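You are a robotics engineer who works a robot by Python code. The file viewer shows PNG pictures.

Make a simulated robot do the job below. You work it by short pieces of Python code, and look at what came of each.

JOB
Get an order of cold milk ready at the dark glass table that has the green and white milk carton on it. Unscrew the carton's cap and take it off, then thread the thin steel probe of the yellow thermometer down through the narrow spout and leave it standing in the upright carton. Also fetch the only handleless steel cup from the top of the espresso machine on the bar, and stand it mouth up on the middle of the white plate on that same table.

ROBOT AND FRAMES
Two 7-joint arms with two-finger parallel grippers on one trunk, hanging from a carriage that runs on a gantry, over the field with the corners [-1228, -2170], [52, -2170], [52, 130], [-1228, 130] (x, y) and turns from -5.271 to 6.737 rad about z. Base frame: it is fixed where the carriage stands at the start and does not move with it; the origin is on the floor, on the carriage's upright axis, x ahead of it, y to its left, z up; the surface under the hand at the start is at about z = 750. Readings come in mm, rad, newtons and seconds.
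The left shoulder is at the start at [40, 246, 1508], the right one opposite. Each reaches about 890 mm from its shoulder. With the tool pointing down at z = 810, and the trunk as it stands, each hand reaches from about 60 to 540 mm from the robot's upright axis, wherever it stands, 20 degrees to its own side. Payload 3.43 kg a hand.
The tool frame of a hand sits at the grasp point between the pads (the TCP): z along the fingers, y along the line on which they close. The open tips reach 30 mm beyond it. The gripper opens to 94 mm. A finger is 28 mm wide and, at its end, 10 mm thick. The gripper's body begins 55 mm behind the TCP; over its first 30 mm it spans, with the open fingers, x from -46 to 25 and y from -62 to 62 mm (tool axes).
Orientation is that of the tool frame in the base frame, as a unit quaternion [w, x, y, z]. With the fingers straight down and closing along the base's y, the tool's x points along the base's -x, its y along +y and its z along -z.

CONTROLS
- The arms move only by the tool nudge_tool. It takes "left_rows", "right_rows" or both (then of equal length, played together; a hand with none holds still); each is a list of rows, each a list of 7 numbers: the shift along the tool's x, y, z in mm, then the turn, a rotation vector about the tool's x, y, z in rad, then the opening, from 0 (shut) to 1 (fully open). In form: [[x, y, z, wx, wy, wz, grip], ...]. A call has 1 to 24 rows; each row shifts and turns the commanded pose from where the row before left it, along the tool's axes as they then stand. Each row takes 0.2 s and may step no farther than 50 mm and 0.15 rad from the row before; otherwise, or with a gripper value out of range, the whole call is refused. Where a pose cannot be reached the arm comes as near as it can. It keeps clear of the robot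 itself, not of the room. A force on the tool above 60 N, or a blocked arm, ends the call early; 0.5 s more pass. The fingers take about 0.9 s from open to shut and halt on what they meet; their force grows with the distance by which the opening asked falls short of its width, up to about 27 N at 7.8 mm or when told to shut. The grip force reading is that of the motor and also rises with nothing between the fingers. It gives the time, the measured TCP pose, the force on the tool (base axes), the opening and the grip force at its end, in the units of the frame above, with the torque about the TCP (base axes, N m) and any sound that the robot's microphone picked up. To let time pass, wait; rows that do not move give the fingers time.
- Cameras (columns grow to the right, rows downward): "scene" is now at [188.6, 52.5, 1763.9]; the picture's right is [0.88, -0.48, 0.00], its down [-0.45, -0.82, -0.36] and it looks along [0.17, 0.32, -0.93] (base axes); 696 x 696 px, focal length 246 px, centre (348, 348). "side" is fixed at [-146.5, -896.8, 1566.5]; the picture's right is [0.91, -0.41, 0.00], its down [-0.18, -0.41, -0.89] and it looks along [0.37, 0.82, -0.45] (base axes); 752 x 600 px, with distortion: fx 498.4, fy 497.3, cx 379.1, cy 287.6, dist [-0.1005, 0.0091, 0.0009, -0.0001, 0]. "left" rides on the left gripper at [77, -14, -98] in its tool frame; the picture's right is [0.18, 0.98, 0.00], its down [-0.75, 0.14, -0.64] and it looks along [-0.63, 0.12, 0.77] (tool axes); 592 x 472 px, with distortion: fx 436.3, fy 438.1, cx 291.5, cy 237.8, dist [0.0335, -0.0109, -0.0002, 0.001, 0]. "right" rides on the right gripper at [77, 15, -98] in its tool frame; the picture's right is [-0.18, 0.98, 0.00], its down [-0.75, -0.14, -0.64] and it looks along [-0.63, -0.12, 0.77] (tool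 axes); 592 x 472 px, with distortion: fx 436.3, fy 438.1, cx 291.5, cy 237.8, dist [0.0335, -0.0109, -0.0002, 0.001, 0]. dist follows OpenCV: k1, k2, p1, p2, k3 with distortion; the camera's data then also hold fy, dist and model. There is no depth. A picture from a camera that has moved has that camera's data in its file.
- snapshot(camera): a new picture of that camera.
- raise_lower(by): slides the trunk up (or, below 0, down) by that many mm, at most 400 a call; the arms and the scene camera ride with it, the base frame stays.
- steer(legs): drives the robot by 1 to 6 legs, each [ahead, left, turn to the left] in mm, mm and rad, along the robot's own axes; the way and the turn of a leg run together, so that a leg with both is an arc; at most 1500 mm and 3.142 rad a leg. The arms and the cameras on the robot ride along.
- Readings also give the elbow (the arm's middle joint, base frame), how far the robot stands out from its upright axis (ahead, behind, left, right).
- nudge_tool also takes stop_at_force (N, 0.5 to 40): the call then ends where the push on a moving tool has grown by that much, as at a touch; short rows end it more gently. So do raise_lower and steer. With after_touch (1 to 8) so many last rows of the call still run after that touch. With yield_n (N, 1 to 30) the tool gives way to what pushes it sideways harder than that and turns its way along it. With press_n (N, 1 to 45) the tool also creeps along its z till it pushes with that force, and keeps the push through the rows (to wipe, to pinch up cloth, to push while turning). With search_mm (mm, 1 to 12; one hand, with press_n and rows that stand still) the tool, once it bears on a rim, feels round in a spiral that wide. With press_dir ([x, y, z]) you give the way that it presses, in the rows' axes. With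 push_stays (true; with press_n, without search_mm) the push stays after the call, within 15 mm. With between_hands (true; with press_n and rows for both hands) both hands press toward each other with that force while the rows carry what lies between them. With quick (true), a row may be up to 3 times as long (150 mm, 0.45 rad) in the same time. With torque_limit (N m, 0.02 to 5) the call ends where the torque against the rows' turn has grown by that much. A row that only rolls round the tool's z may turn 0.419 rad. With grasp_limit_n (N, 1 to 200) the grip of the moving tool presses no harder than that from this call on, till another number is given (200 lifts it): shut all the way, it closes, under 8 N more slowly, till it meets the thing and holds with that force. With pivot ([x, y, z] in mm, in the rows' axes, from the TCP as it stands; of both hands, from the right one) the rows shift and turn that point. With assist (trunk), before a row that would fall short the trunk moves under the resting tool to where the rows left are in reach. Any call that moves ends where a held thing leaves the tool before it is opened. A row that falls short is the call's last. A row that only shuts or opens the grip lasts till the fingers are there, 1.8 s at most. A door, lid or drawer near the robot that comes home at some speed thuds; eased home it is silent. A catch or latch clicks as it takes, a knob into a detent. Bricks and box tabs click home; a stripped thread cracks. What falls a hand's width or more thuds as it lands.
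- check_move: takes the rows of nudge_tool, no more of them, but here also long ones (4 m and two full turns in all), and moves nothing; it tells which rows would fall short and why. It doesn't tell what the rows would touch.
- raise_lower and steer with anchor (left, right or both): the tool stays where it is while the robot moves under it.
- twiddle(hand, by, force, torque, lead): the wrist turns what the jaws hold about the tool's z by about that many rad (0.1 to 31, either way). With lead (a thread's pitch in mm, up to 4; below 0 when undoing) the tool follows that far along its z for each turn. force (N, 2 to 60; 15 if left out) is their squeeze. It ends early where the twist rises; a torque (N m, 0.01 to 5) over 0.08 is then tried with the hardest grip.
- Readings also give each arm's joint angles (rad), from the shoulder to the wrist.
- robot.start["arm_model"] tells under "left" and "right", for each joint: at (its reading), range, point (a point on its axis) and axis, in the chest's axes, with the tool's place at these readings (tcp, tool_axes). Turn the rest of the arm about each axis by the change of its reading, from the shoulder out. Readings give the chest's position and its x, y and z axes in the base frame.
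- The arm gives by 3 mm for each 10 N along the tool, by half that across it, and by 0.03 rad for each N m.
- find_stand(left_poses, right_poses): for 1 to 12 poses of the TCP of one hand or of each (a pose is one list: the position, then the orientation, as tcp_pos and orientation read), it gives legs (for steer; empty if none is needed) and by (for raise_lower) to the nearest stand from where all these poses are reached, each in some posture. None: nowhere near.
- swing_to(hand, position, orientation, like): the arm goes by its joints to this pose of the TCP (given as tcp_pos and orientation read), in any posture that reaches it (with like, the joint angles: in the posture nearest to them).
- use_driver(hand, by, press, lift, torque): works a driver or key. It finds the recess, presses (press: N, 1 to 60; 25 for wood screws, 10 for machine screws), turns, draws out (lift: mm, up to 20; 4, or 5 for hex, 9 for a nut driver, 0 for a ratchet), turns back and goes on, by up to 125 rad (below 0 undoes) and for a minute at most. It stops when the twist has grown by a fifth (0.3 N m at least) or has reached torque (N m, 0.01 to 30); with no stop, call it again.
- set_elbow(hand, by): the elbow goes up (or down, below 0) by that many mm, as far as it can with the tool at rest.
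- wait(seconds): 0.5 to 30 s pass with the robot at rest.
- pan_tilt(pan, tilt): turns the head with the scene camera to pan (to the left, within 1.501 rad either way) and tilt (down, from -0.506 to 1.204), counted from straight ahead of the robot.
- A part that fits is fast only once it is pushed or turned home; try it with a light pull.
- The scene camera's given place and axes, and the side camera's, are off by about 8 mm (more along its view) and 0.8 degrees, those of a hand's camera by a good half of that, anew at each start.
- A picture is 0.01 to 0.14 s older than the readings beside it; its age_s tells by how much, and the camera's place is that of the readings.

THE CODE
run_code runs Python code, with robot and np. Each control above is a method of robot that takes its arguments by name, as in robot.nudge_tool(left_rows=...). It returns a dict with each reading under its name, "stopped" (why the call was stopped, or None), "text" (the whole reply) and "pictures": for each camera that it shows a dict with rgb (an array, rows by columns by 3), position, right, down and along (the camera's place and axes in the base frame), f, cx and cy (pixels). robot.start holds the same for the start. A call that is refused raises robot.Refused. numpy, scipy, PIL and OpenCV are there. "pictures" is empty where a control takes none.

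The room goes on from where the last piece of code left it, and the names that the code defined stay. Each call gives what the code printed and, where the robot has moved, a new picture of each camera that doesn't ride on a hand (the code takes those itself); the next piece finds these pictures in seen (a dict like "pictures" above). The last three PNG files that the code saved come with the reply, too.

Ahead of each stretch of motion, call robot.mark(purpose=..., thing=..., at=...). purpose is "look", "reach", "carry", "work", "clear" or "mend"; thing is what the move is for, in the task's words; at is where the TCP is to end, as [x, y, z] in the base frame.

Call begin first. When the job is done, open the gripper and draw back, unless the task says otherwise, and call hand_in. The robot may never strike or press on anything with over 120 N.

Request:
begin()

```text
The code runs in /workdir/runs/start0.
clock: 0.0
left_tcp_pos: [609.6, 199.2, 1476.3]
left_orientation: [0.0, 0.0, 1.0, 0.0]
left_wrist_force: [-0.6, 0.4, 0.6]
left_torque: [-0.01, -0.02, 0.01]
left_grip_width: 94.1
left_grip_force: 0.0
left_joint angles: [2.257, 0.124, -2.398, 0.962, -1.459, 0.946, 2.162]
left_elbow: [318.9, 265.9, 1702.7]
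right_tcp_pos: [575.3, -283.8, 1519.2]
right_orientation: [0.001, -0.001, 1.0, 0.001]
right_wrist_force: [0.0, 0.5, -0.4]
right_torque: [0.01, -0.03, -0.02]
right_grip_width: 93.9
right_grip_force: 0.1
right_joint angles: [2.428, 0.271, -2.527, 1.121, -1.459, 0.995, 2.058]
right_elbow: [272.5, -320.5, 1741.9]
trunk travel left (down, up): [-661.0, 120.0]
robot x, y, heading: [-0.5, -4.0, -0.001]
stands out: [663.0, 94.0, 349.0, 400.0]
chest position: [-0.5, 0.0, 1508.2]
chest axes: [[1.0, 0.0, 0.0], [0.0, 1.0, 0.0], [0.0, 0.0, 1.0]]
head pan, tilt: [1.072, 1.201]
at 0 s; pictures: scene, side
```

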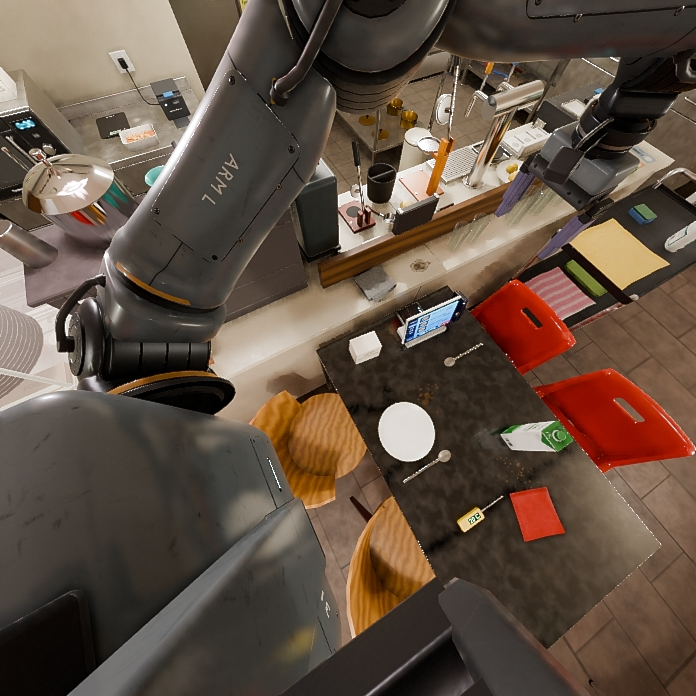

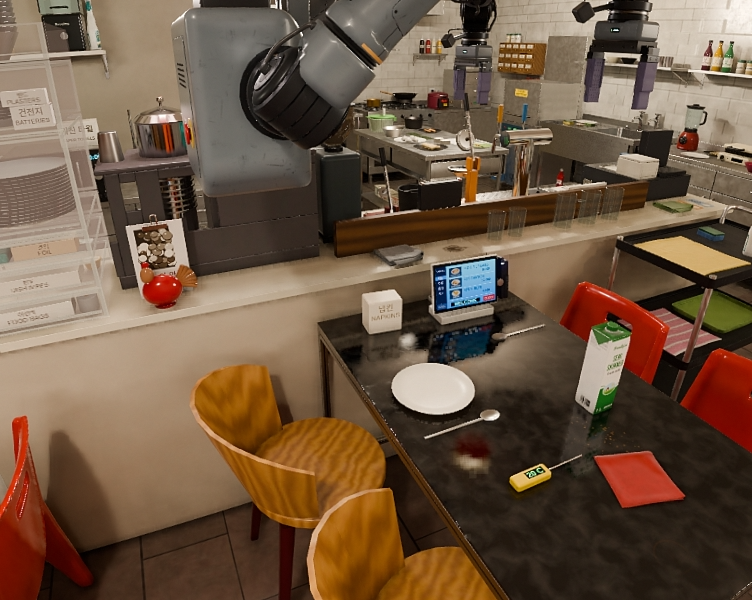

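```python
import numpy as np, cv2, pprint
from PIL import Image
s=robot.start
print([k for k in s.keys()])
pprint.pprint(s['arm_model'])
for c in ['scene','side','left','right']:
    r=robot.snapshot(camera=c)
    p=r['pictures'][c]
    print(c,{k:v for k,v in p.items() if k!='rgb'})
    globals()['p0_'+c]=p
    Image.fromarray(p['rgb']).save(f'p0_{c}.png')
print(r['text'])
import os; print(os.getcwd())
```

```text
['stopped', 'text', 'clock', 'left_tcp_pos', 'left_orientation', 'left_wrist_force', 'left_torque', 'left_grip_width', 'left_grip_force', 'left_joint angles', 'left_elbow', 'right_tcp_pos', 'right_orientation', 'right_wrist_force', 'right_torque', 'right_grip_width', 'right_grip_force', 'right_joint angles', 'right_elbow', 'trunk travel left (down, up)', 'robot x, y, heading', 'stands out', 'chest position', 'chest axes', 'head pan, tilt', 'pictures', 'arm_model']
{'left': {'at': [2.25671,
                 0.12322,
                 -2.39843,
                 0.96168,
                 -1.45997,
                 0.94632,
                 2.16299],
          'axis': [[0.0, -1.0, 0.0],
                   [-0.6333, 0.0, 0.7739],
                   [-0.768, -0.123, -0.6285],
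                   [0.3585, 0.7307, -0.581],
                   [-0.3263, -0.485, -0.8114],
                   [-0.8296, 0.5583, -0.0001],
                   [-0.0001, 0.0, 1.0]],
          'point': [[40.0, 173.2, 0.0],
                    [40.0, 246.2, 0.0],
                    [118.1, 258.7, 63.9],
                    [316.8, 266.8, 196.8],
                    [574.6, 146.0, 203.9],
                    [610.0, 198.6, 158.2],
                    [610.0, 198.6, 103.2]],
          'range': [[-1.15192, 2.96706],
                    [-0.40143, 2.56563],
                    [-2.56563, 2.56563],
                    [0.03491, 2.51327],
                    [-1.46608, 1.46608],
                    [-2.00713, 2.00713],
                    [-3.00197, 3.00197]],
          'slides': [False, False, False, False, False, False, False],
          'tcp': [610.0, 198.6, -31.8],
          'tool_axes': [[-1.0, 0.0001, -0.0001],
                        [0.0001, 1.0, 0.0],
                        [0.0001, 0.0, -1.0]]},
 'right': {'at': [2.4281,
                  0.27053,
                  -2.52671,
                  1.12102,
                  -1.45997,
                  0.99466,
                  2.05792],
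           'axis': [[0.0, -1.0, 0.0],
                    [0.7561, 0.0, -0.6544],
                    [0.6306, -0.2673, 0.7286],
                    [-0.2933, 0.7871, 0.5426],
                    [0.2555, -0.4824, 0.8379],
                    [0.8832, 0.4691, 0.0008],
                    [0.0001, 0.0016, -1.0]],
           'point': [[40.0, -173.2, 0.0],
                     [40.0, -246.2, 0.0],
                     [104.1, -273.4, 74.1],
                     [276.1, -319.4, 233.8],
                     [544.9, -225.7, 243.1],
                     [575.6, -283.5, 200.5],
                     [575.6, -283.4, 145.5]],
           'range': [[-1.15192, 2.96706],
                     [-0.40143, 2.56563],
                     [-2.56563, 2.56563],
                     [0.03491, 2.51327],
                     [-1.46608, 1.46608],
                     [-2.00713, 2.00713],
                     [-3.00197, 3.00197]],
           'slides': [False, False, False, False, False, False, False],
           'tcp': [575.6, -283.2, 10.5],
           'tool_axes': [[-1.0, -0.0011, -0.0001],
                         [-0.0011, 1.0, 0.0016],
                         [0.0001, 0.0016, -1.0]]}}
scene {'position': array([ 188.6,   52.5, 1763.9]), 'right': array([ 0.8781, -0.4786,  0.    ]), 'down': array([-0.446 , -0.8184, -0.3624]), 'along': array([ 0.1734,  0.3182, -0.932 ]), 'f': 246.5, 'cx': 348.0, 'cy': 348.0, 'age_s': 0.026}
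side {'position': array([-146.5, -896.8, 1566.5]), 'right': array([ 0.9127, -0.4086,  0.    ]), 'down': array([-0.1823, -0.4073, -0.8949]), 'along': array([ 0.3656,  0.8168, -0.4463]), 'f': 498.4, 'cx': 379.1, 'cy': 287.6, 'fy': 497.3, 'dist': array([-1.005e-01,  9.100e-03,  9.000e-04, -1.000e-04,  0.000e+00]), 'model': 'radial', 'age_s': 0.029}
left {'position': array([ 532.5,  184.6, 1574.9]), 'right': array([-0.1833,  0.983 , -0.0018]), 'down': array([0.7541, 0.1418, 0.6412]), 'along': array([ 0.6305,  0.1161, -0.7674]), 'f': 436.3, 'cx': 291.5, 'cy': 237.8, 'fy': 438.1, 'dist': array([ 0.0335, -0.0109, -0.0002,  0.001 ,  0.    ]), 'model': 'radial', 'age_s': 0.054}
right {'position': array([ 497.6, -268.2, 1616.5]), 'right': array([0.1836, 0.983 , 0.0019]), 'down': array([ 0.7529, -0.1419,  0.6426]), 'along': array([ 0.632 , -0.1165, -0.7661]), 'f': 436.3, 'cx': 291.5, 'cy': 237.8, 'fy': 438.1, 'dist': array([ 0.0335, -0.0109, -0.0002,  0.001 ,  0.    ]), 'model': 'radial', 'age_s': 0.037}
taken
/workdir/runs/start0
at 0 s; pictures: p0_side.png, p0_left.png, p0_right.png
```

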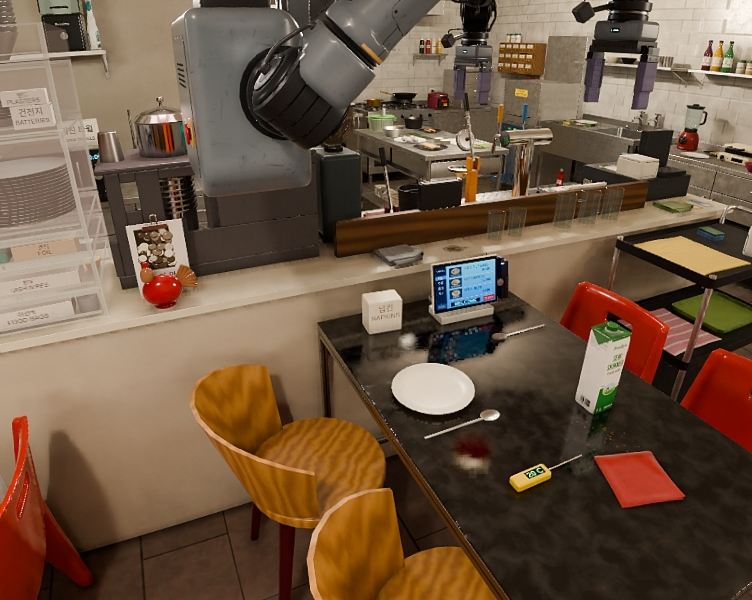

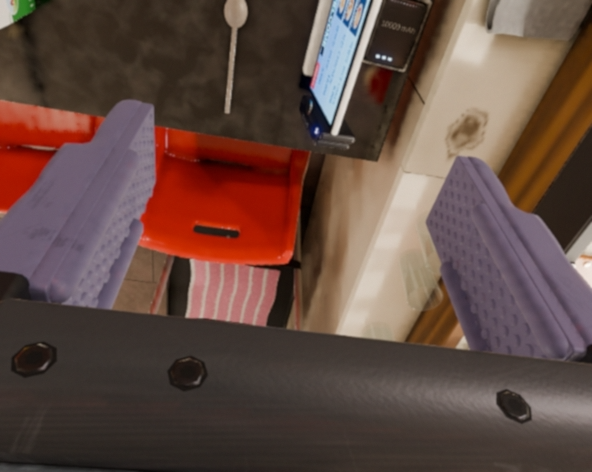

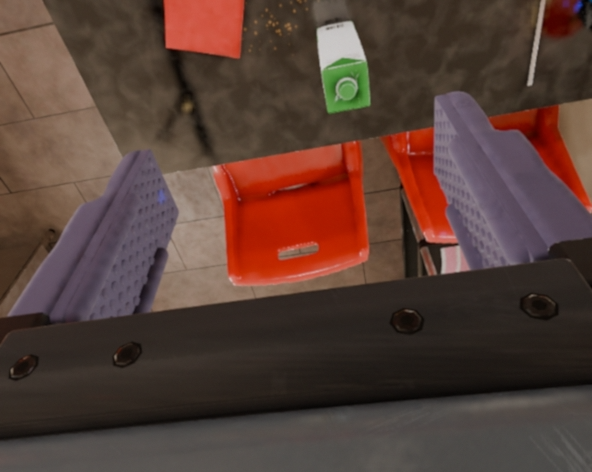

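```python
from scipy.spatial.transform import Rotation as Rot
def K(p): return np.array([[p['f'],0,p['cx']],[0,p.get('fy',p['f']),p['cy']],[0,0,1.]])
def D(p): return np.array(p.get('dist',np.zeros(5)),float)
def Rc(p): return np.array([p['right'],p['down'],p['along']],float)
def ray(p,uv):
    n=cv2.undistortPointsIter(np.array([[uv]],float),K(p),D(p),None,None,(3,50,1e-9))[0,0]
    d=Rc(p).T@np.array([n[0],n[1],1.]); return np.array(p['position'],float),d/np.linalg.norm(d)
def onz(p,uv,z):
    o,d=ray(p,uv); return o+d*(z-o[2])/d[2]
def proj(p,X):
    X=np.atleast_2d(np.array(X,float)); c=(X-p['position'])@Rc(p).T
    return cv2.projectPoints(c,np.zeros(3),np.zeros(3),K(p),D(p))[0][:,0]
def tri(*obs):
    A=np.zeros((3,3));b=np.zeros(3);rs=[]
    for p,uv in obs:
        o,d=ray(p,uv);M=np.eye(3)-np.outer(d,d);A+=M;b+=M@o;rs.append((o,M))
    X=np.linalg.solve(A,b); return X,[round(float(np.linalg.norm(M@(X-o))),1) for o,M in rs]
def zoom(p,box,name,k=6,step=10,pts=None,gain=1.0):
    x0,y0,x1,y1=box
    im=cv2.resize(p['rgb'][y0:y1,x0:x1],None,fx=k,fy=k,interpolation=cv2.INTER_CUBIC)
    if gain!=1: im=(255*(im/255.)**(1/gain)).astype(np.uint8)
    im=np.ascontiguousarray(im)
    for x in range((x0+step-1)//step*step,x1,step):
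        X=int((x-x0+.5)*k);cv2.line(im,(X,0),(X,8),(0,255,255),1);cv2.putText(im,str(x),(X-12,20),0,.38,(0,255,255),1)
    for y in range((y0+step-1)//step*step,y1,step):
        Y=int((y-y0+.5)*k);cv2.line(im,(0,Y),(8,Y),(0,255,255),1);cv2.putText(im,str(y),(10,Y+4),0,.38,(0,255,255),1)
    if pts is not None:
        for u,v in pts:
            if np.isfinite(u) and abs(u)<5000 and abs(v)<5000: cv2.circle(im,(int((u-x0+.5)*k),int((v-y0+.5)*k)),2,(255,0,255),-1)
    Image.fromarray(im).save(name)
np.set_printoptions(precision=3,suppress=True)
zoom(p0_side,(555,305,665,425),'a.png',8)
zoom(p0_scene,(490,405,590,470),'b.png',9)
zoom(p0_right,(295,0,395,125),'c.png',8)
```

```text
at 0 s; pictures: a.png, b.png, c.png
```

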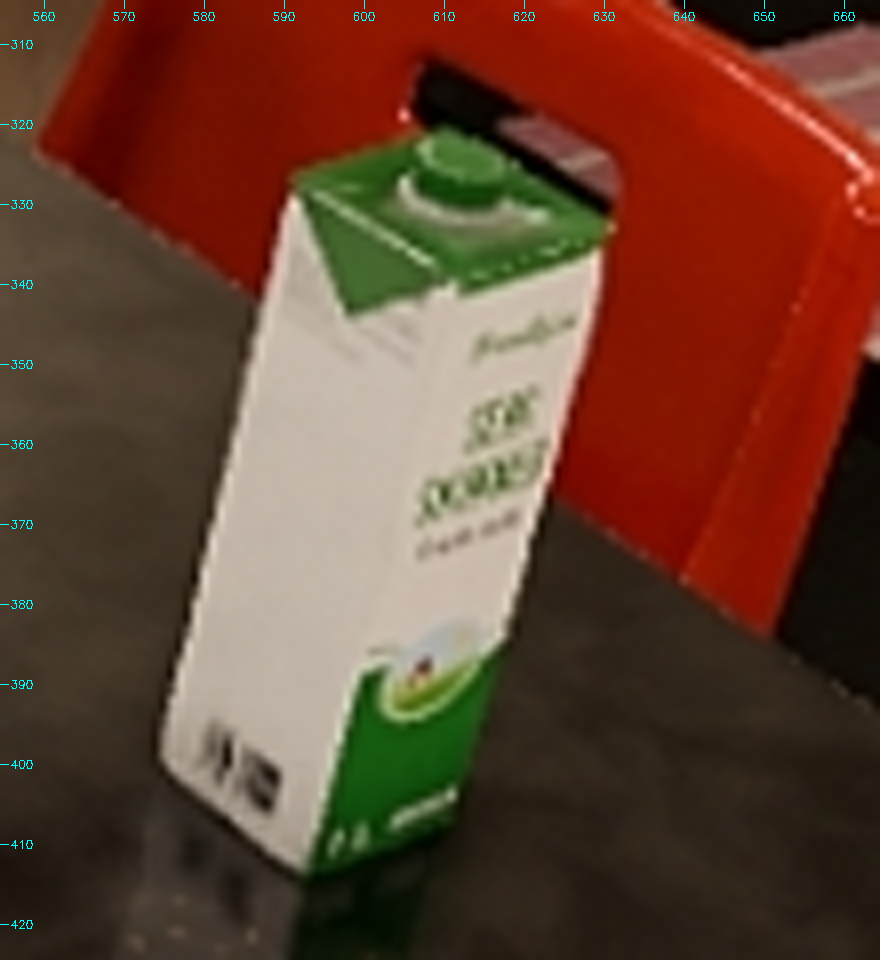

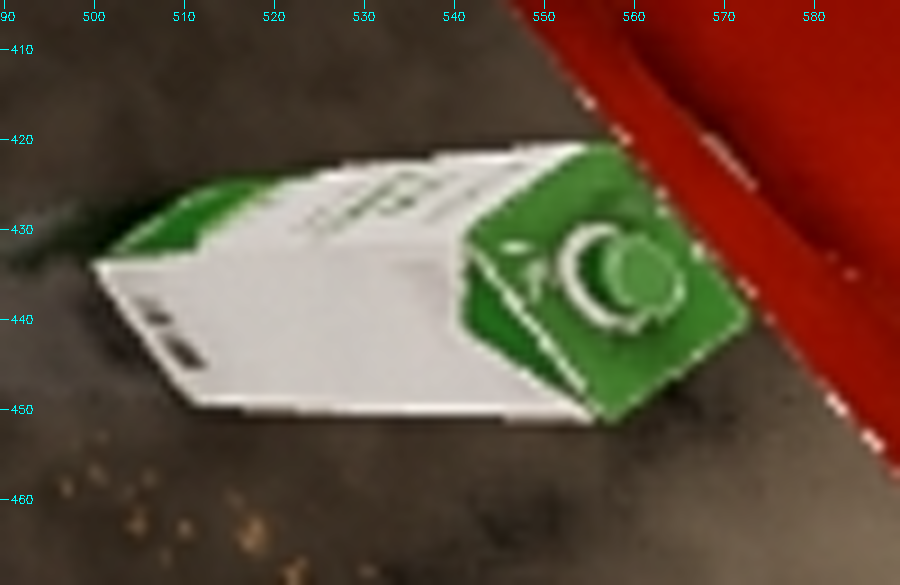

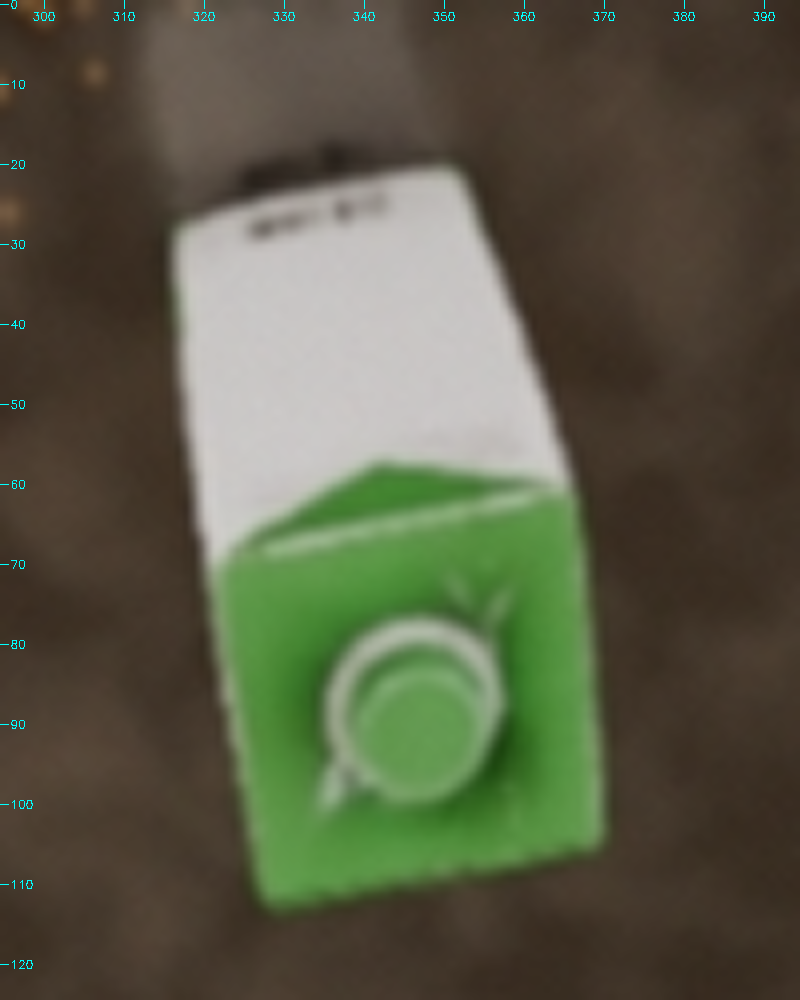

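```python
S,C,L,R=p0_side,p0_scene,p0_left,p0_right
print('cap',tri((S,(612.5,324)),(C,(561,434.7)),(R,(347,91.5))))
print('top -x+y',tri((S,(590.7,327)),(C,(541,430.5)),(R,(366.5,60))))
print('top -x-y',tri((S,(611,340.5)),(C,(556.7,451.5)),(R,(321.3,69.5))))
print('top +x-y',tri((S,(631.5,333)),(C,(573.3,439.5)),(R,(327.5,114))))
print('top +x+y',tri((C,(557,419.7)),(R,(370.5,105.3))))
print('bot -x+y',tri((S,(574.5,400)),(C,(499.8,433.7)),(R,(352,20))))
print('bot -x-y',tri((S,(593,414.5)),(C,(511,449.5)),(R,(316,27.5))))
zoom(p0_side,(495,440,595,505),'a.png',9)
zoom(p0_scene,(445,485,520,545),'b.png',11)
zoom(p0_side,(60,80,220,210),'c.png',6)
```

```text
cap (array([ 755.987, -228.864,  984.784]), [6.1, 2.2, 4.7])
top -x+y (array([ 723.189, -196.354,  967.391]), [6.2, 3.0, 3.9])
top -x-y (array([ 722.06 , -262.067,  967.898]), [7.2, 2.2, 5.2])
top +x-y (array([ 789.986, -261.379,  969.918]), [7.3, 1.7, 5.8])
top +x+y (array([ 795.091, -198.09 ,  965.608]), [0.0, 0.0])
bot -x+y (array([ 724.193, -196.233,  747.248]), [5.3, 2.4, 3.2])
bot -x-y (array([ 723.716, -261.357,  748.527]), [4.8, 1.0, 4.0])
at 0 s; pictures: a.png, b.png, c.png
```

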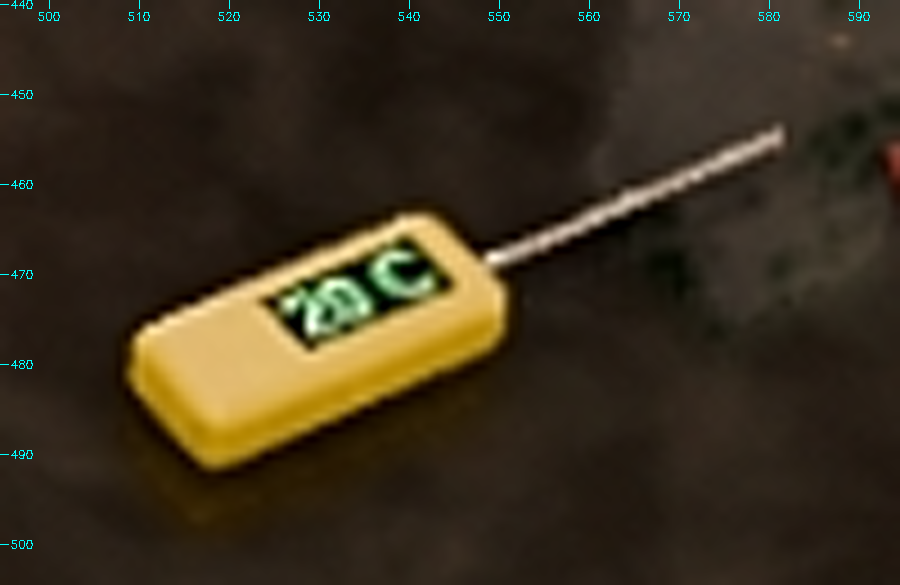

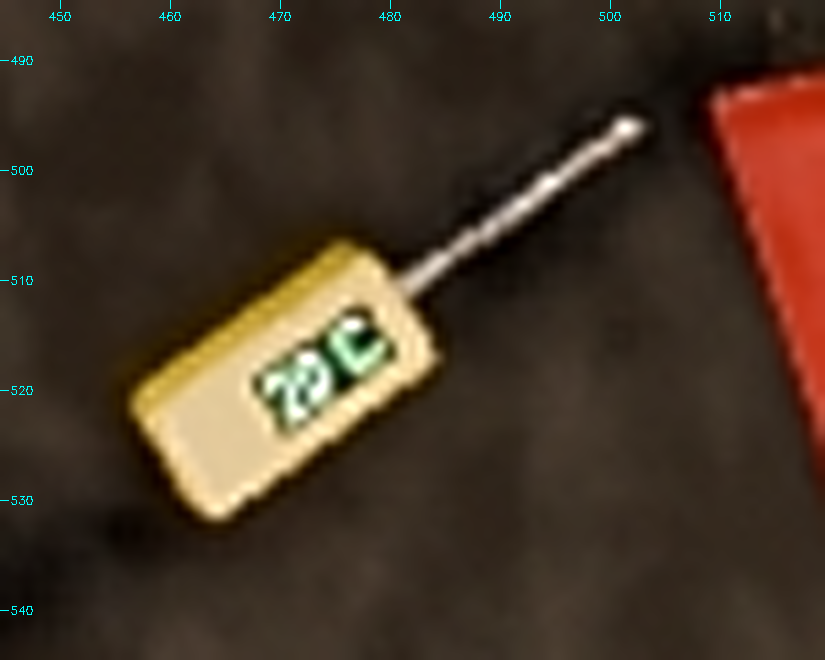

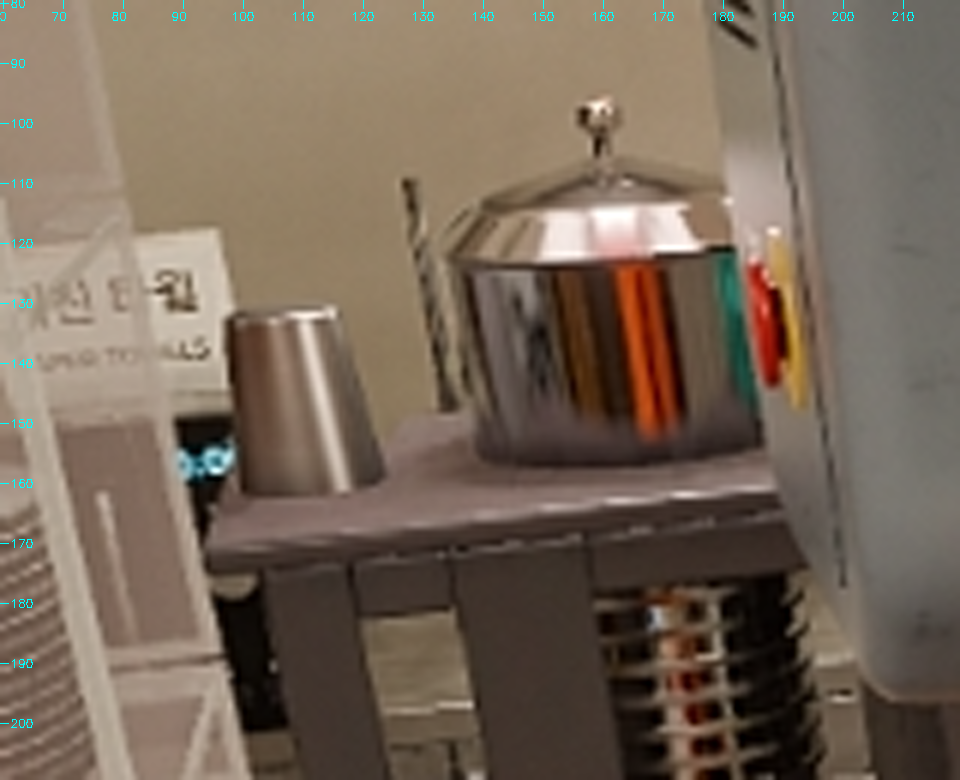

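```python
print('probe tip',tri((S,(581.5,454.5)),(C,(502.5,495.7))))
print('probe root',tri((S,(548.5,469)),(C,(480.5,511.3))))
print('disp c',tri((S,(534,472)),(C,(474,518.3))))
for n,a,b in [('-x+y',(508.5,477),(456.5,523)),('-x-y',(518,487.5),(463.8,532.8)),('+x-y',(551.5,472.5),(485.3,517.3)),('+x+y',(541.3,462.3),(477.5,507.3))]:
    print(n,tri((S,a),(C,b)))
print('plate',tri((S,(433,387.5)),(C,(407,431))))
zoom(p0_scene,(0,130,160,330),'a.png',5)
zoom(p0_side,(0,0,260,340),'b.png',3,20)
zoom(p0_side,(370,340,520,450),'c.png',6)
```

```text
probe tip (array([ 584.891, -358.19 ,  761.746]), [1.9, 1.9])
probe root (array([ 487.782, -358.908,  761.916]), [0.0, 0.0])
disp c (array([ 449.839, -358.912,  771.733]), [2.5, 2.5])
-x+y (array([ 392.575, -344.043,  768.291]), [0.3, 0.3])
-x-y (array([ 394.666, -376.228,  769.638]), [1.8, 1.8])
+x-y (array([ 484.874, -375.116,  770.016]), [3.7, 3.7])
+x+y (array([ 483.184, -341.387,  768.102]), [1.3, 1.3])
plate (array([405.798, -14.087, 764.272]), [4.3, 4.3])
at 0 s; pictures: a.png, b.png, c.png
```

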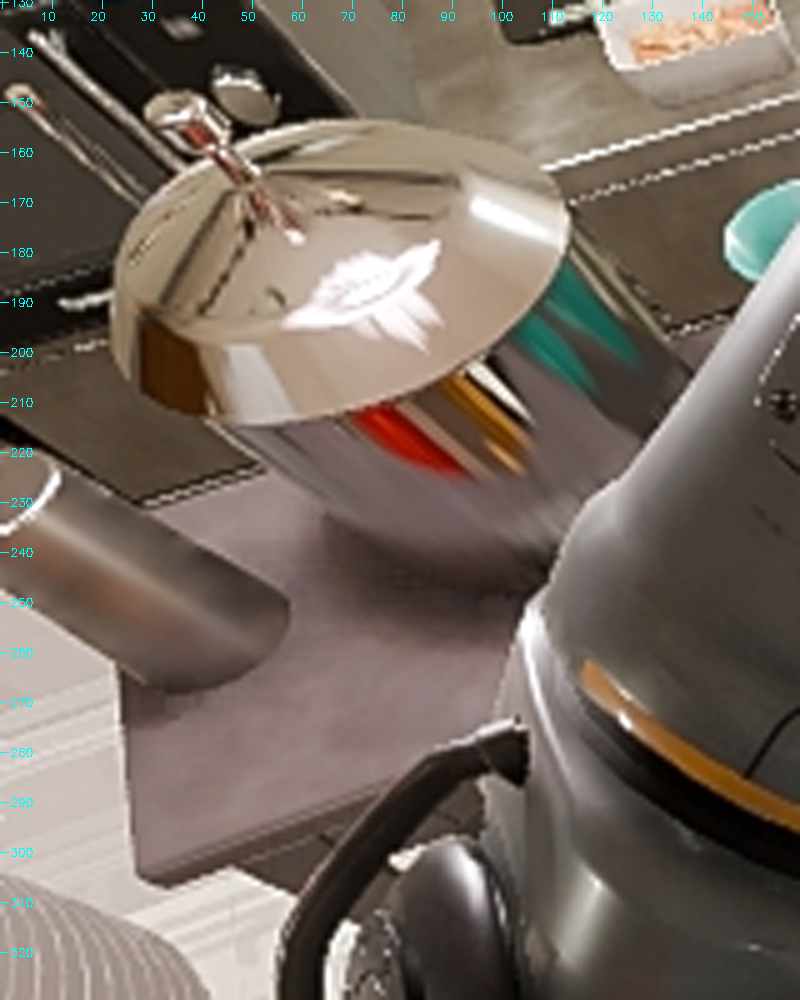

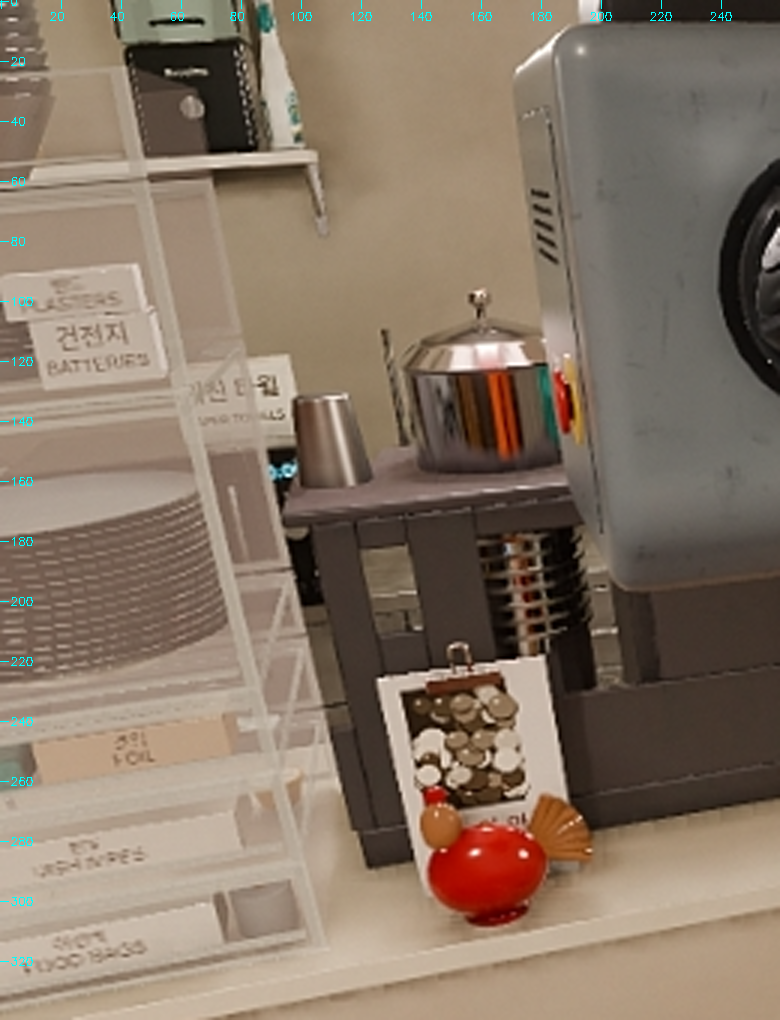

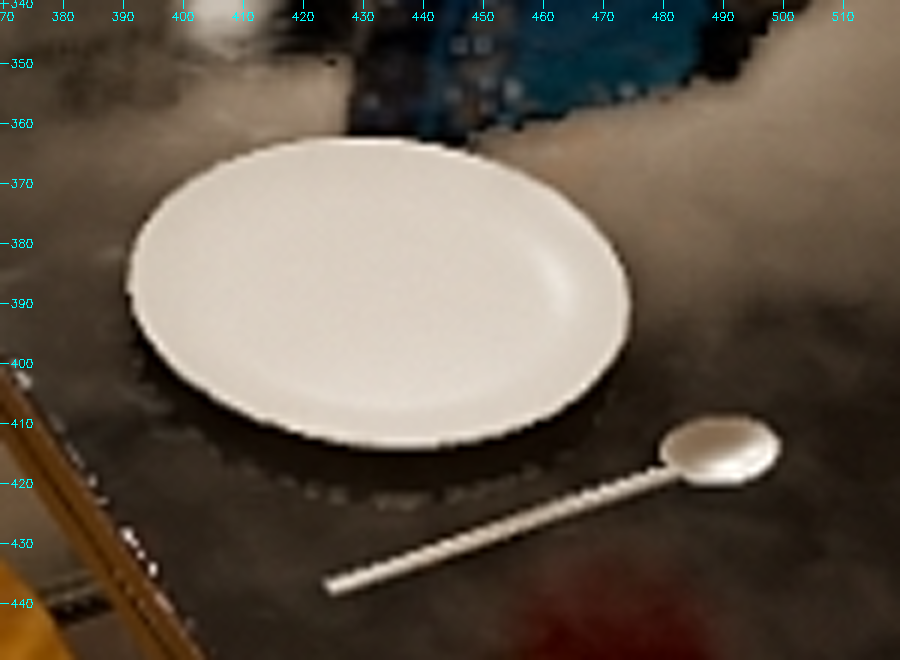

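```python
print('cup top',tri((S,(106.3,131.3)),(C,(-1,229))))
print('cup bottom',tri((S,(111.7,158.5)),(C,(39,255))))
print('machine corner front-left',tri((S,(94,171)),(C,(27,304))))
print('pot knob',tri((S,(159,98.5)),(C,(36,154))))
print('table corner',tri((S,(318,323)),(C,(317,349))))
for uv in [(317,349),(660,545),(547,648),(467,305)]: print(onz(C,uv,750))
print('napkin',[onz(C,uv,750) for uv in [(510,494),(546,487),(566,533),(525,541)]])
print('spoon',[onz(C,uv,755) for uv in [(404,482),(450,453)]])
print('plate',[onz(C,uv,765) for uv in [(379,431),(435,431),(405,402),(409,461)]])
print('plate',[onz(S,uv,765) for uv in [(391,386),(474.5,389),(430,362),(436,414)]])
print('tablet',tri((S,(432,264)),(C,(405,325))),tri((S,(497,254)),(C,(459,296))))
print('chair back',tri((S,(583,283)),(C,(515,280))))
print('wood chair back',tri((S,(391,489)),(C,(392,496))),tri((S,(267,366)),(C,(287,391))))
```

```text
cup top (array([-285.736,  823.825, 1344.723]), [0.8, 0.8])
cup bottom (array([-287.481,  823.546, 1262.861]), [1.6, 1.6])
machine corner front-left (array([-329.976,  686.676, 1257.181]), [1.2, 1.2])
pot knob (array([-117.384,  870.815, 1425.912]), [0.6, 0.6])
table corner (array([250.901, 468.04 , 734.268]), [5.5, 5.5])
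[255.03  459.886 750.   ]
[ 959.127 -729.014  750.   ]
[ 439.291 -733.333  750.   ]
[976.479 320.819 750.   ]
napkin [array([ 618.624, -372.875,  750.   ]), array([ 748.241, -418.356,  750.   ]), array([ 706.714, -553.221,  750.   ]), array([ 567.826, -503.123,  750.   ])]
spoon [array([ 305.161, -157.875,  755.   ]), array([ 510.644, -159.659,  755.   ])]
plate [array([315.266,  35.862, 765.   ]), array([504.32, -67.18, 765.  ]), array([463.903,  80.397, 765.   ]), array([ 358.015, -107.055,  765.   ])]
plate [array([304.709,  35.903, 765.   ]), array([494.855, -64.478, 765.   ]), array([449.548,  88.676, 765.   ]), array([ 356.566, -107.007,  765.   ])]
tablet (array([568.094, 308.478, 952.443]), [1.8, 1.8]) (array([823.736, 317.933, 940.671]), [2.3, 2.3])
chair back (array([1262.844,  321.873,  750.022]), [8.7, 8.7])
wood chair back (array([ 226.047, -188.421,  657.515]), [23.8, 23.8]) (array([ 52.492, 373.811, 680.039]), [3.7, 3.7])
at 0 s; pictures: none, as the robot has not moved
```

```python
from scipy.optimize import least_squares
AM=robot.start['arm_model']
def q2R(q): return Rot.from_quat([q[1],q[2],q[3],q[0]]).as_matrix()
def R2q(Rm):
    q=Rot.from_matrix(Rm).as_quat(); return [float(q[3]),float(q[0]),float(q[1]),float(q[2])]
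def Rz(a): return Rot.from_rotvec([0,0,a]).as_matrix()
def Ry(a): return Rot.from_rotvec([0,a,0]).as_matrix()
def Rx(a): return Rot.from_rotvec([a,0,0]).as_matrix()
def frame(z,x):
    z=np.array(z,float);z/=np.linalg.norm(z);x=np.array(x,float);x=x-z*(x@z);x/=np.linalg.norm(x)
    return np.column_stack([x,np.cross(z,x),z])
def rod(a,t):
    Kx=np.array([[0,-a[2],a[1]],[a[2],0,-a[0]],[-a[1],a[0],0]]);return np.eye(3)+np.sin(t)*Kx+(1-np.cos(t))*Kx@Kx
AX={h:[np.array(a)/np.linalg.norm(a) for a in AM[h]['axis']] for h in AM if h in('left','right')}
PT={h:np.array(AM[h]['point']) for h in AX}
RG={h:np.array(AM[h]['range']) for h in AX}
def fk(h,q,ch):
    # ch=(x,y,z,heading)
    m=AM[h];Rm=Rz(ch[3]);t=np.array(ch[:3],float);pts=[];axs=[]
    for i in range(7):
        p=PT[h][i];pts.append(Rm@p+t);axs.append(Rm@AX[h][i])
        Ri=rod(AX[h][i],q[i]-m['at'][i]);t=t+Rm@(p-Ri@p);Rm=Rm@Ri
    return Rm@np.array(m['tcp'])+t,Rm@np.array(m['tool_axes']).T,np.array(pts),np.array(axs)
def ik(h,P,Rm,ch,q0,it=60,mid=0.0):
    q=np.array(q0,float);lo,hi=RG[h][:,0]+.005,RG[h][:,1]-.005
    for k in range(it):
        p,Rr,pts,axs=fk(h,q,ch)
        e=np.r_[(P-p)/300,Rot.from_matrix(Rm@Rr.T).as_rotvec()]
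        if np.linalg.norm(e)<1e-4 and (mid==0): break
        J=np.vstack([np.cross(axs,p-pts).T/300,axs.T]);free=np.ones(7,bool)
        u=(q-(lo+hi)/2)/((hi-lo)/2);g=-mid*u**5*(k<it-8)
        for _ in range(3):
            Jf=J*free;Ji=Jf.T@np.linalg.inv(Jf@Jf.T+1e-3*np.eye(6));dq=Ji@e+(np.eye(7)-Ji@Jf)@(g*free)
            bad=((q<=lo+1e-9)&(dq<0))|((q>=hi-1e-9)&(dq>0))
            if not bad.any():break
            free&=~bad
        dq*=min(1,.3/max(abs(dq).max(),1e-9));q=np.clip(q+dq,lo,hi)
    p,Rr,pts,axs=fk(h,q,ch)
    return q,np.linalg.norm(P-p),np.linalg.norm(Rot.from_matrix(Rm@Rr.T).as_rotvec()),pts
def margin(h,q): return float(np.min(np.minimum(q-RG[h][:,0],RG[h][:,1]-q)))
def sols(h,P,Rm,ch,n=20,seed=0):
    rng=np.random.default_rng(seed);out=[]
    for i in range(n):
        q,e,a,pts=ik(h,np.array(P,float),Rm,ch,rng.uniform(RG[h][:,0],RG[h][:,1]),80,.3)
        if e<1 and a<.01 and all(abs(q-o[0]).max()>.3 for o in out): out.append((q,pts))
    return sorted(out,key=lambda o:-margin(h,o[0]))
st=robot.start
DOWN=frame([0,0,-1],[-1,0,0])
def pose(P,Rm): return [float(v) for v in P]+R2q(Rm)
a=np.radians(15)
Rhold=frame([np.cos(a),0,-np.sin(a)],[0,0,1])
print(robot.find_stand(left_poses=[pose([757,-229,890],Rhold),pose([660,-229,915],Rhold)],right_poses=[pose([757,-229,1000],DOWN),pose([757,-229,1060],DOWN),pose([440,-359,780],DOWN)]))
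r=robot.check_move(right_rows=[[0,0,300,0,0,0,1]]);print(r)
# trunk outline
for uv in [(205,195),(310,187),(175,20)]:
    o,d=ray(S,uv);print([ (o+d*(y-o[1])/d[1]) for y in (-120,-170)])
```

```text
{'stopped': None, 'text': 'legs: None\nby: None', 'legs': None, 'by': None, 'pictures': {}}
{'stopped': None, 'text': 'every row is in reach', 'every row is in reach': '', 'pictures': {}}
[array([ -89.651, -120.   , 1359.586]), array([ -93.31 , -170.   , 1372.904])]
[array([  77.077, -120.   , 1352.119]), array([  62.686, -170.   , 1365.918])]
[array([ -98.434, -120.   , 1605.077]), array([-101.528, -170.   , 1602.594])]
at 0 s; pictures: scene, side
```

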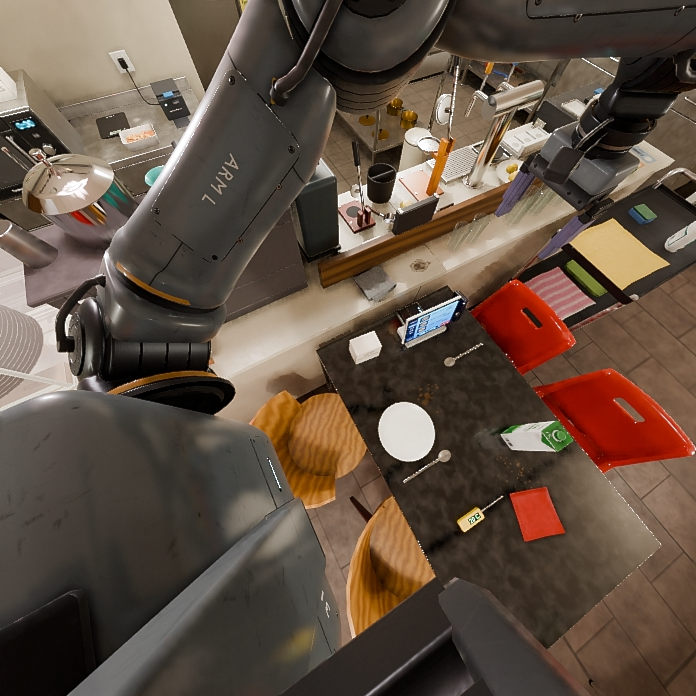

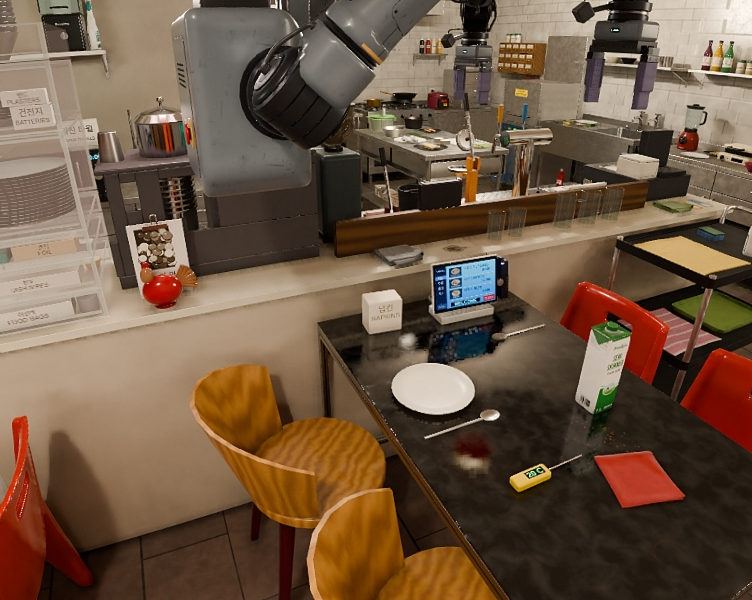

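```python
import time
t=time.time()
for ch in [(50,-300,1200,.35),(50,-250,1200,.35),(50,-250,1150,.5),(50,-300,1150,.5),(50,-200,1200,.2),(50,-300,1250,.5)]:
    print('CH',ch)
    for n,h,P,Rm in [('cap','right',[757,-229,1000],DOWN),('hold','left',[750,-229,890],Rhold),('therm','right',[440,-359,780],DOWN)]:
        so=sols(h,P,Rm,ch,8)
        print(' ',n,len(so))
        for q,pts in so[:3]: print('     ',q,round(margin(h,q),2),pts[3].round())
print(time.time()-t)
```

```text
CH (50, -300, 1200, 0.35)
  cap 0
  hold 1
      [ 1.08  -0.082 -1.674  0.978  0.302 -0.715 -1.835] 0.32 [ 300.   -9. 1039.]
  therm 1
      [ 1.597  0.665 -2.167  2.108 -1.048 -0.266 -2.997] 0.0 [ 503. -598. 1190.]
CH (50, -250, 1200, 0.35)
  cap 1
      [ 1.849 -0.165  2.355  0.631  1.347  0.751 -1.662] 0.12 [ 471. -322. 1272.]
  hold 1
      [ 1.074 -0.217 -1.702  0.857  0.3   -0.734 -1.81 ] 0.18 [ 304.   -5. 1042.]
  therm 0
CH (50, -250, 1150, 0.5)
  cap 1
      [ 2.044 -0.164  2.267  1.02   1.3    0.71  -1.859] 0.17 [ 460. -270. 1286.]
  hold 1
      [ 1.14  -0.387 -1.677  0.779  0.167 -0.687 -1.774] 0.01 [ 282.  -21. 1021.]
  therm 1
      [ 1.812  1.056 -2.303  2.382 -1.111 -0.281 -2.997] 0.0 [ 503. -606. 1174.]
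CH (50, -300, 1150, 0.5)
  cap 1
      [ 1.995 -0.139  2.353  0.823  1.336  0.787 -1.678] 0.13 [ 470. -323. 1269.]
  hold 1
      [ 1.153 -0.251 -1.652  0.904  0.161 -0.674 -1.789] 0.15 [ 278.  -25. 1018.]
  therm 1
      [ 1.608  0.932 -2.029  2.312 -1.231 -0.267 -2.884] 0.12 [ 523. -613. 1145.]
CH (50, -200, 1200, 0.2)
  cap 0
  hold 1
      [ 1.087 -0.14  -1.715  0.933  0.346 -0.877 -1.788] 0.26 [ 341.   31. 1042.]
  therm 0
CH (50, -300, 1250, 0.5)
  cap 1
      [ 1.79  -0.21   2.161  0.827  1.305  0.522 -1.694] 0.16 [ 473. -298. 1306.]
  hold 0
  therm 1
      [ 1.577  0.748 -2.374  2.107 -0.846 -0.371 -2.997] 0.0 [ 537. -559. 1229.]
3.324739933013916
at 0 s; pictures: none, as the robot has not moved
```

```python
def ikfix(h,P,Rm,ch,q0,fix=2,it=50):
    q=np.array(q0,float)
    for k in range(it):
        p,Rr,pts,axs=fk(h,q,ch)
        e=np.r_[(P-p)/300,Rot.from_matrix(Rm@Rr.T).as_rotvec()]
        if np.linalg.norm(e)<1e-4: 
            q=(q+np.pi)%(2*np.pi)-np.pi; return q,pts
        J=np.vstack([np.cross(axs,p-pts).T/300,axs.T]);J[:,fix]=0
        dq=J.T@np.linalg.solve(J@J.T+1e-4*np.eye(6),e);dq*=min(1,.3/max(abs(dq).max(),1e-9));q+=dq
    return None,None
def family(h,P,Rm,ch,j3s=(-2.5,-2.2,-1.9,-1.6,-1.3,-1,-.5,0),use7=False):
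    out=[]
    for j3 in j3s:
        best=None
        for s5,s6 in [(-1,.7),(-1,-.7),(0,-1.5),(0,1.5)]:
            q,pts=ikfix(h,np.array(P,float),Rm,ch,[1.5,.3,j3,1,s5,s6,0])
            if q is None: continue
            n=7 if use7 else 6
            m=np.min(np.minimum(q-RG[h][:,0],RG[h][:,1]-q)[:n])
            if best is None or m>best[0]: best=(m,q,pts)
        if best and best[0]>-.1: out.append(best)
    return out
for ch in [(50,-250,1200,.35),(50,-250,1250,.4),(50,-280,1200,.5),(50,-280,1150,.5),(50,-200,1200,.35)]:
    print('CH',ch)
    for n,h,P,Rm in [('cap','right',[757,-229,1000],DOWN),('cap up','right',[757,-229,1050],DOWN)]:
        print(' ',n)
        for m,q,pts in family(h,P,Rm,ch): print('     ',q.round(2),round(m,2),pts[3].round())
```

```text
CH (50, -250, 1200, 0.35)
  cap
      [ 1.93  0.1  -2.5   0.8  -1.13  0.86  2.64] 0.07 [ 484. -372. 1296.]
      [ 1.54  0.09  0.    0.03 -1.52 -1.57  1.78] -0.05 [ 500. -379. 1222.]
  cap up
      [ 1.94  0.04 -2.5   0.63 -1.33  0.94  2.44] 0.07 [ 476. -352. 1300.]
      [ 1.55 -0.13 -0.5   0.05  1.51 -2.07 -1.01] -0.06 [ 465. -296. 1222.]
CH (50, -250, 1250, 0.4)
  cap
      [ 1.91  0.22 -2.5   0.95 -1.01  0.74  2.76] 0.07 [ 503. -386. 1337.]
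      [ 1.79  0.25 -2.2   0.79 -1.3   0.55  2.52] 0.17 [ 510. -387. 1305.]
      [ 1.69  0.25 -1.9   0.63 -1.48  0.31  2.34] -0.02 [ 512. -382. 1278.]
      [ 0.88  0.02  0.    1.15  0.02 -2.03  0.37] -0.02 [ 444. -356. 1059.]
  cap up
      [ 1.98  0.21 -2.5   0.93 -1.09  0.81  2.71] 0.07 [ 495. -384. 1361.]
      [ 1.86  0.23 -2.2   0.75 -1.39  0.6   2.45] 0.07 [ 504. -382. 1328.]
CH (50, -280, 1200, 0.5)
  cap
      [ 2.02  0.31 -2.5   1.04 -1.09  0.76  2.78] 0.07 [ 513. -405. 1321.]
      [ 1.9   0.36 -2.2   0.9  -1.37  0.56  2.57] 0.1 [ 524. -409. 1289.]
      [ 1.79  0.37 -1.9   0.77 -1.55  0.32  2.44] -0.08 [ 531. -408. 1261.]
  cap up
      [ 2.08  0.28 -2.5   0.98 -1.19  0.83  2.69] 0.07 [ 503. -399. 1340.]
      [ 1.96  0.31 -2.2   0.81 -1.48  0.61  2.48] -0.01 [ 516. -398. 1308.]
CH (50, -280, 1150, 0.5)
  cap
      [ 2.08  0.28 -2.5   0.98 -1.19  0.83  2.69] 0.07 [ 503. -399. 1290.]
      [ 1.96  0.31 -2.2   0.81 -1.48  0.61  2.48] -0.01 [ 516. -398. 1258.]
  cap up
      [ 2.11  0.22 -2.5   0.83 -1.37  0.91  2.52] 0.07 [ 494. -382. 1299.]
CH (50, -200, 1200, 0.35)
  cap
      [ 2.    0.24 -2.5   0.97 -1.09  0.79  2.65] 0.07 [ 488. -370. 1316.]
      [ 1.88  0.28 -2.2   0.81 -1.38  0.58  2.42] 0.09 [ 499. -371. 1283.]
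      [ 1.77  0.28 -1.9   0.66 -1.56  0.33  2.27] -0.09 [ 504. -367. 1257.]
  cap up
      [ 2.05  0.21 -2.5   0.91 -1.2   0.86  2.55] 0.07 [ 480. -362. 1333.]
      [ 1.93  0.23 -2.2   0.7  -1.5   0.63  2.3 ] -0.04 [ 491. -356. 1300.]
at 0 s; pictures: none, as the robot has not moved
```

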